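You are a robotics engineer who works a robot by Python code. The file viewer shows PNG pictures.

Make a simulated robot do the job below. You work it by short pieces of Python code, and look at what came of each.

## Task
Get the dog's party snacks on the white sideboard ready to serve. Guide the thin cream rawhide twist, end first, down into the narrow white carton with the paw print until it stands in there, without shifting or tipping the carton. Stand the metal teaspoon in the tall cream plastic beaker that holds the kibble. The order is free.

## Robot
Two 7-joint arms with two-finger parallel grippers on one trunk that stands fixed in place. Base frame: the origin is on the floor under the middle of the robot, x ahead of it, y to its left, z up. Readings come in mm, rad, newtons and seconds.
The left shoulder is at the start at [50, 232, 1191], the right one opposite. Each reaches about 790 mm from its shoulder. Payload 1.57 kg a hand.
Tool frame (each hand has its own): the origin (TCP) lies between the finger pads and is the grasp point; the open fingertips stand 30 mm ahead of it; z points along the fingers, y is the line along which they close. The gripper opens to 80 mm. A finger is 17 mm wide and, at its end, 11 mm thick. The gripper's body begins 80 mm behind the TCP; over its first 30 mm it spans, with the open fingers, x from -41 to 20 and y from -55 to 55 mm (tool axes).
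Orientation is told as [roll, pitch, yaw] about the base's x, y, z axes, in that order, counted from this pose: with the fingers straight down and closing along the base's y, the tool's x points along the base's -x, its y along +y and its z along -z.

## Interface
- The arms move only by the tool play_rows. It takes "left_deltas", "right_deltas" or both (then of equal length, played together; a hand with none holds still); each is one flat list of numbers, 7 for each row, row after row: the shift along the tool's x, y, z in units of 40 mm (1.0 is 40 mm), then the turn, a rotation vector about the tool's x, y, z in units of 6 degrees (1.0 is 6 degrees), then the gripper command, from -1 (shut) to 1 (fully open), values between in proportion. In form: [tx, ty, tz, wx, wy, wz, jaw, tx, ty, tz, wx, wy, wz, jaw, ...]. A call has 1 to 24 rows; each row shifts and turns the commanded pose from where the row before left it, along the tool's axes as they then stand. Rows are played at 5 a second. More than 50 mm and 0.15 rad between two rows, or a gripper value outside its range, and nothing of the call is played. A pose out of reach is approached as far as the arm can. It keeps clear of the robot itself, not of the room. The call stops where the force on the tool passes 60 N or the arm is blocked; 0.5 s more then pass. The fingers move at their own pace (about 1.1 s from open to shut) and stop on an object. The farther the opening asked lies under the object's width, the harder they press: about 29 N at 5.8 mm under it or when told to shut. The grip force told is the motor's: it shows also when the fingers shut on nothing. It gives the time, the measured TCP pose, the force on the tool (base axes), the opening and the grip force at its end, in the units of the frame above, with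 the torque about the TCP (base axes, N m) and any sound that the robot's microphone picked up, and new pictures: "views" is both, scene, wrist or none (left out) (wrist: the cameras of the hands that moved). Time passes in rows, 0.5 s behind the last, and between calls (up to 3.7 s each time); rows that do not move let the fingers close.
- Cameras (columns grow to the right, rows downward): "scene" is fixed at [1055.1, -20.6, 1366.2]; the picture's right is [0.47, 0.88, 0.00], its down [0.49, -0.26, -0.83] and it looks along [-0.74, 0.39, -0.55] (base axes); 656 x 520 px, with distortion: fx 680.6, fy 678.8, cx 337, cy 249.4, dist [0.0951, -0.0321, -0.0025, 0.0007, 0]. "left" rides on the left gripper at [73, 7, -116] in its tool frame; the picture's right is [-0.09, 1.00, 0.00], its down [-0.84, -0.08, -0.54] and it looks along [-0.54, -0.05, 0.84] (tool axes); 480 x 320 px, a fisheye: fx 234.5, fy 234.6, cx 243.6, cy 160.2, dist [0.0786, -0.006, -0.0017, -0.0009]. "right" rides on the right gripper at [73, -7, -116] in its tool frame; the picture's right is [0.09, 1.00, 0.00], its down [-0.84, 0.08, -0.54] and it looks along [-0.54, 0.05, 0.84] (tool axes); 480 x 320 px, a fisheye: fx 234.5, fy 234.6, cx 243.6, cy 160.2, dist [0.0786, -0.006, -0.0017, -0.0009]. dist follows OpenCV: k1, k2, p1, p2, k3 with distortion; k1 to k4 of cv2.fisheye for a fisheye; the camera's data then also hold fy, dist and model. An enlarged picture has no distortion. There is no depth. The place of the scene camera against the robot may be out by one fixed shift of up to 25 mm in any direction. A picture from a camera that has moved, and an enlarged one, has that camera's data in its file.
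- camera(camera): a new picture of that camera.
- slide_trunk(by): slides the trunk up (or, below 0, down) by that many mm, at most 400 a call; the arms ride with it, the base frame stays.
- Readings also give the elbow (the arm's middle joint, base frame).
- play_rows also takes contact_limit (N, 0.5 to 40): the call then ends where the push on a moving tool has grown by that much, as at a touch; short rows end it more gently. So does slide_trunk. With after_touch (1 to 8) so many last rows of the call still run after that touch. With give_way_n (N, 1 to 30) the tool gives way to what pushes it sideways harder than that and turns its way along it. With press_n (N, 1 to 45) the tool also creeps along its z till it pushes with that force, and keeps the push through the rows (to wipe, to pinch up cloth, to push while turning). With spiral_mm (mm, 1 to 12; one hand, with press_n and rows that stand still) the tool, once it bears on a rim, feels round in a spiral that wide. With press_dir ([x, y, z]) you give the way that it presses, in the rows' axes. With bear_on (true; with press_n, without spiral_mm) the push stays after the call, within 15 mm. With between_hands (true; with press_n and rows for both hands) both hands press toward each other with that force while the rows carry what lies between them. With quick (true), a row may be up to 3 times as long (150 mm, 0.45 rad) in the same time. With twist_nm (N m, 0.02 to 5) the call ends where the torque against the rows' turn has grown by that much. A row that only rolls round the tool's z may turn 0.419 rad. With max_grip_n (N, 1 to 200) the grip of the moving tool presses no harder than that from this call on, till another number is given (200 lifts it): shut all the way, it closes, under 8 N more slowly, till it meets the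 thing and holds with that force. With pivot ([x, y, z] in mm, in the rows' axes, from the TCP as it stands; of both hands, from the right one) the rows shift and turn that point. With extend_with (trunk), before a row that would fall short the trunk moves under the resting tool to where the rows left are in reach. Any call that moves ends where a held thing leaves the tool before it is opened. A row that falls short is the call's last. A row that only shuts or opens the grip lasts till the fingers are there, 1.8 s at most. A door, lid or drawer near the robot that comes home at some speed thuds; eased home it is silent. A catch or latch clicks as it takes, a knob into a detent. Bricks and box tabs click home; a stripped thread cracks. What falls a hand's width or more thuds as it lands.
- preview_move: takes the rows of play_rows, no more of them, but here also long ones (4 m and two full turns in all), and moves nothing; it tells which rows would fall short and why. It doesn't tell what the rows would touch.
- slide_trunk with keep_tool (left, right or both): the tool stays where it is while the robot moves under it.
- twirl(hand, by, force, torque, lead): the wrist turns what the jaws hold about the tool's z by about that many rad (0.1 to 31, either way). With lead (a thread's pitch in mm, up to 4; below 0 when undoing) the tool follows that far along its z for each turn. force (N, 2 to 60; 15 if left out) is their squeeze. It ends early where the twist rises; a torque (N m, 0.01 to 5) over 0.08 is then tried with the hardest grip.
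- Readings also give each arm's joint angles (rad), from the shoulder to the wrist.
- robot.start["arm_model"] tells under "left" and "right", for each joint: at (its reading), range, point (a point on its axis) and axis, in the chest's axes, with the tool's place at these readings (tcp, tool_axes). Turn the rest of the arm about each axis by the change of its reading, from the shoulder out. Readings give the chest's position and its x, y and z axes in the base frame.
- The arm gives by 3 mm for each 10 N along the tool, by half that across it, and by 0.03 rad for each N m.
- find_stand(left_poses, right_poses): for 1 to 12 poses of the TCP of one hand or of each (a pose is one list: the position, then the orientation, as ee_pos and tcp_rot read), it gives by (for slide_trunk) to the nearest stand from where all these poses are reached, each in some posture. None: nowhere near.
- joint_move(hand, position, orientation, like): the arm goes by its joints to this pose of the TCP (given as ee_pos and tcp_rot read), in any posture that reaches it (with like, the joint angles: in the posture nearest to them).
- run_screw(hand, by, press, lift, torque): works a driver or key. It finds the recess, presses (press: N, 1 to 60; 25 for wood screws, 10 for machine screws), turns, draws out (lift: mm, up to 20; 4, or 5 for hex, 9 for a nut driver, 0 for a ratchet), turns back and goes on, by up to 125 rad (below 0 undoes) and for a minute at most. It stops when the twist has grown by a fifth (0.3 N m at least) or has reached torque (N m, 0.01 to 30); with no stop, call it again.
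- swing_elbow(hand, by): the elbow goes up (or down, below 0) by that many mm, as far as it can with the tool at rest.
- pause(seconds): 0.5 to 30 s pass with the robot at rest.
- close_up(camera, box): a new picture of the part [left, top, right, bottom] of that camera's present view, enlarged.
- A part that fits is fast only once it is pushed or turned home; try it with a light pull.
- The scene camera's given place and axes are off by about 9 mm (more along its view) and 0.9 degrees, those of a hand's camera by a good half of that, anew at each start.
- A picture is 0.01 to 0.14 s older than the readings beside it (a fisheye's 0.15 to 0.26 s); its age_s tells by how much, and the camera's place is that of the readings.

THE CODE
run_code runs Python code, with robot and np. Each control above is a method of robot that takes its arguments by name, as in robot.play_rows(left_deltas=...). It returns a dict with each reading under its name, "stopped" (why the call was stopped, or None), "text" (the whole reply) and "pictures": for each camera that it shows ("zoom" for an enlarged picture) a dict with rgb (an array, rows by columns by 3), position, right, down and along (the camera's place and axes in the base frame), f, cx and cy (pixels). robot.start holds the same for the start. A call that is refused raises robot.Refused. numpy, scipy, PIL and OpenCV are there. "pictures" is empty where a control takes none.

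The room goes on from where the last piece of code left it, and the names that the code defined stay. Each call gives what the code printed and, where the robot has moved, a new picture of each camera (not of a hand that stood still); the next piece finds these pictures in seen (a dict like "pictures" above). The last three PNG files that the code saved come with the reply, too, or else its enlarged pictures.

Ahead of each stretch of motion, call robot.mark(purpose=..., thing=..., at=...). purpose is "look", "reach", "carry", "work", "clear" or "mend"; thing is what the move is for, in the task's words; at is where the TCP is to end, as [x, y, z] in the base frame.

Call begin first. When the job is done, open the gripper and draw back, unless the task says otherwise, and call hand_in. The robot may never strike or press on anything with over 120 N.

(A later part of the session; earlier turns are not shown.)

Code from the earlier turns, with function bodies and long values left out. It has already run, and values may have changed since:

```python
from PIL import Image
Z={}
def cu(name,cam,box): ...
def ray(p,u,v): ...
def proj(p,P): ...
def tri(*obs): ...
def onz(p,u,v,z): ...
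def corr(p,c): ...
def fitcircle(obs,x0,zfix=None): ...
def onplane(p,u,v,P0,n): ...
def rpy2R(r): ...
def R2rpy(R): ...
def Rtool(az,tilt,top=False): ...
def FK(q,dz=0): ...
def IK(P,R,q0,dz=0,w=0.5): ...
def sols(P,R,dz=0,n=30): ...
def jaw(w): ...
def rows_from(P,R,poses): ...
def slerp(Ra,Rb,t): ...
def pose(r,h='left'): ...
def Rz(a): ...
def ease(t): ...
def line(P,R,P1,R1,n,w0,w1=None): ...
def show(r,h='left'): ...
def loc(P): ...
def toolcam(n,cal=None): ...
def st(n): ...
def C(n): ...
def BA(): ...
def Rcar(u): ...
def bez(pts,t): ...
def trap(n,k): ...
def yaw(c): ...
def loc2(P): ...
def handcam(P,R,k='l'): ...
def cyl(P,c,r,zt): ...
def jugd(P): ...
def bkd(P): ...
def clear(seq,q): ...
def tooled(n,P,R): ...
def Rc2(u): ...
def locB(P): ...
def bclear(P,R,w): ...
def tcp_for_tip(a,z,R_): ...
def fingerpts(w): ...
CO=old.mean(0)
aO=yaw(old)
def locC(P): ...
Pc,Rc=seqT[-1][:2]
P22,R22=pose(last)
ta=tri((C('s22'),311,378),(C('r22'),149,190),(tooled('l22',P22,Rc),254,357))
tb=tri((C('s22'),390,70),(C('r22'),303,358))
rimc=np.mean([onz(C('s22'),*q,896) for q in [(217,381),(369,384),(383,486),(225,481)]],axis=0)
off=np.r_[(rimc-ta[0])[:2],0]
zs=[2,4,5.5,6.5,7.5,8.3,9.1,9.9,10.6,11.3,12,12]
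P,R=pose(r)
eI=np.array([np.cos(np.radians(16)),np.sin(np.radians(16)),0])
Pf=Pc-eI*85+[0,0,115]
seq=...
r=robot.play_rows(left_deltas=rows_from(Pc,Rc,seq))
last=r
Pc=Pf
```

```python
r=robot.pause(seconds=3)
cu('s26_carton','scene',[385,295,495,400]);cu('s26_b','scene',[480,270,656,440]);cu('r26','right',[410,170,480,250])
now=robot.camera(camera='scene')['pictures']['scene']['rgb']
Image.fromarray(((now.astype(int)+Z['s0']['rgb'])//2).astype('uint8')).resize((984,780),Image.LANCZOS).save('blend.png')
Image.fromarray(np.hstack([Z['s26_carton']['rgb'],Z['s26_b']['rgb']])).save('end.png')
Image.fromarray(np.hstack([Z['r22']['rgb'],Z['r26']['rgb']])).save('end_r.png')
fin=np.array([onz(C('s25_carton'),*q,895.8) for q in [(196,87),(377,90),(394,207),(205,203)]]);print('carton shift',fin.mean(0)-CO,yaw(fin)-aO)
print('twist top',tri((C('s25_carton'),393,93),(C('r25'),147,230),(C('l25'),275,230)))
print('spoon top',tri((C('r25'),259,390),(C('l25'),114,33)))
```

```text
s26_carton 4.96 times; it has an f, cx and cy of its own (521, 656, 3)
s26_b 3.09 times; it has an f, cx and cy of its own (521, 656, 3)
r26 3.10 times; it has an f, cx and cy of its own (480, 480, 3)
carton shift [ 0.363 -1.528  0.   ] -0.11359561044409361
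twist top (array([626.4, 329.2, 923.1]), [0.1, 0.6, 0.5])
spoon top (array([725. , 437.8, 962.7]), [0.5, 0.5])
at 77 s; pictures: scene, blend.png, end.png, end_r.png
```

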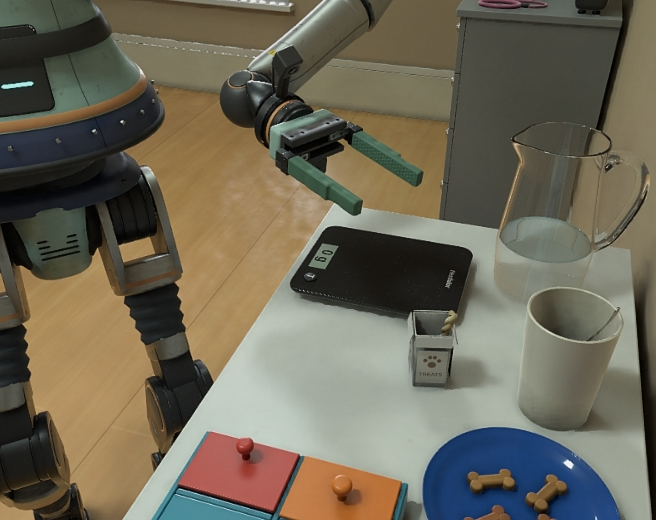

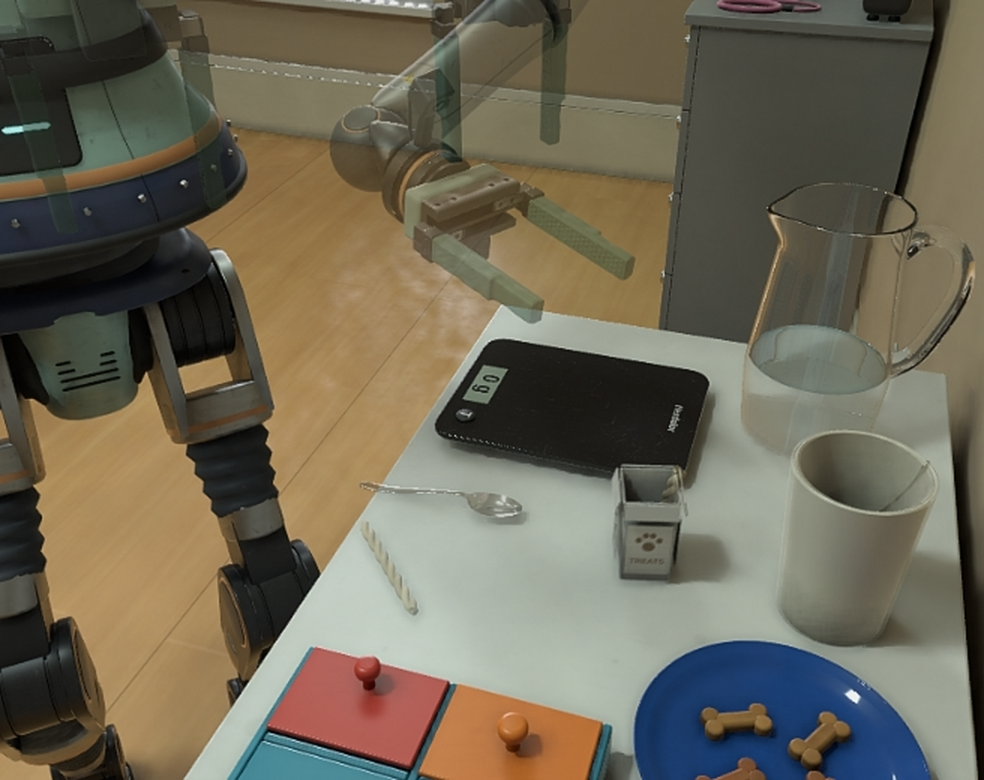

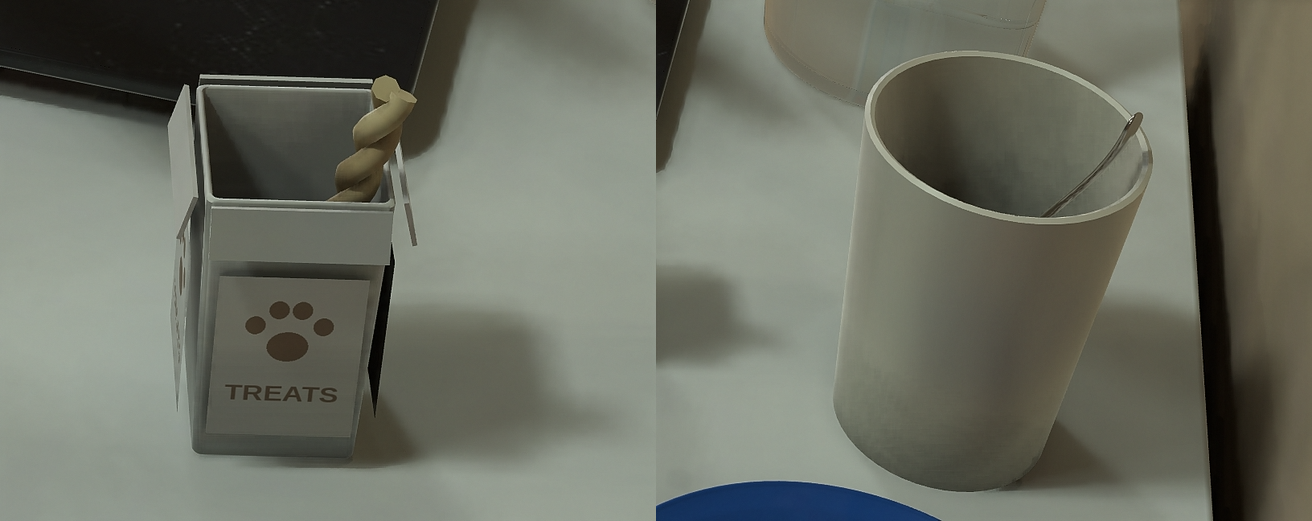

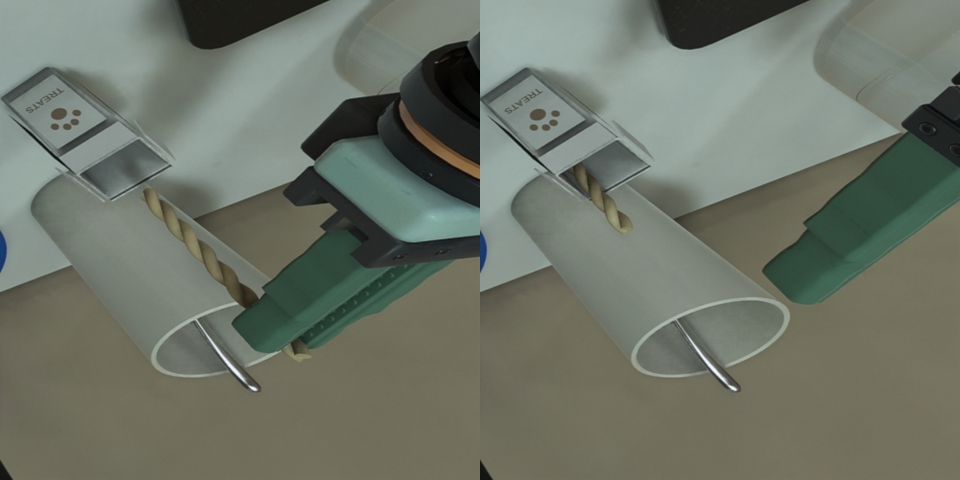

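Request:
hand_in()

```text
Handed in.
```

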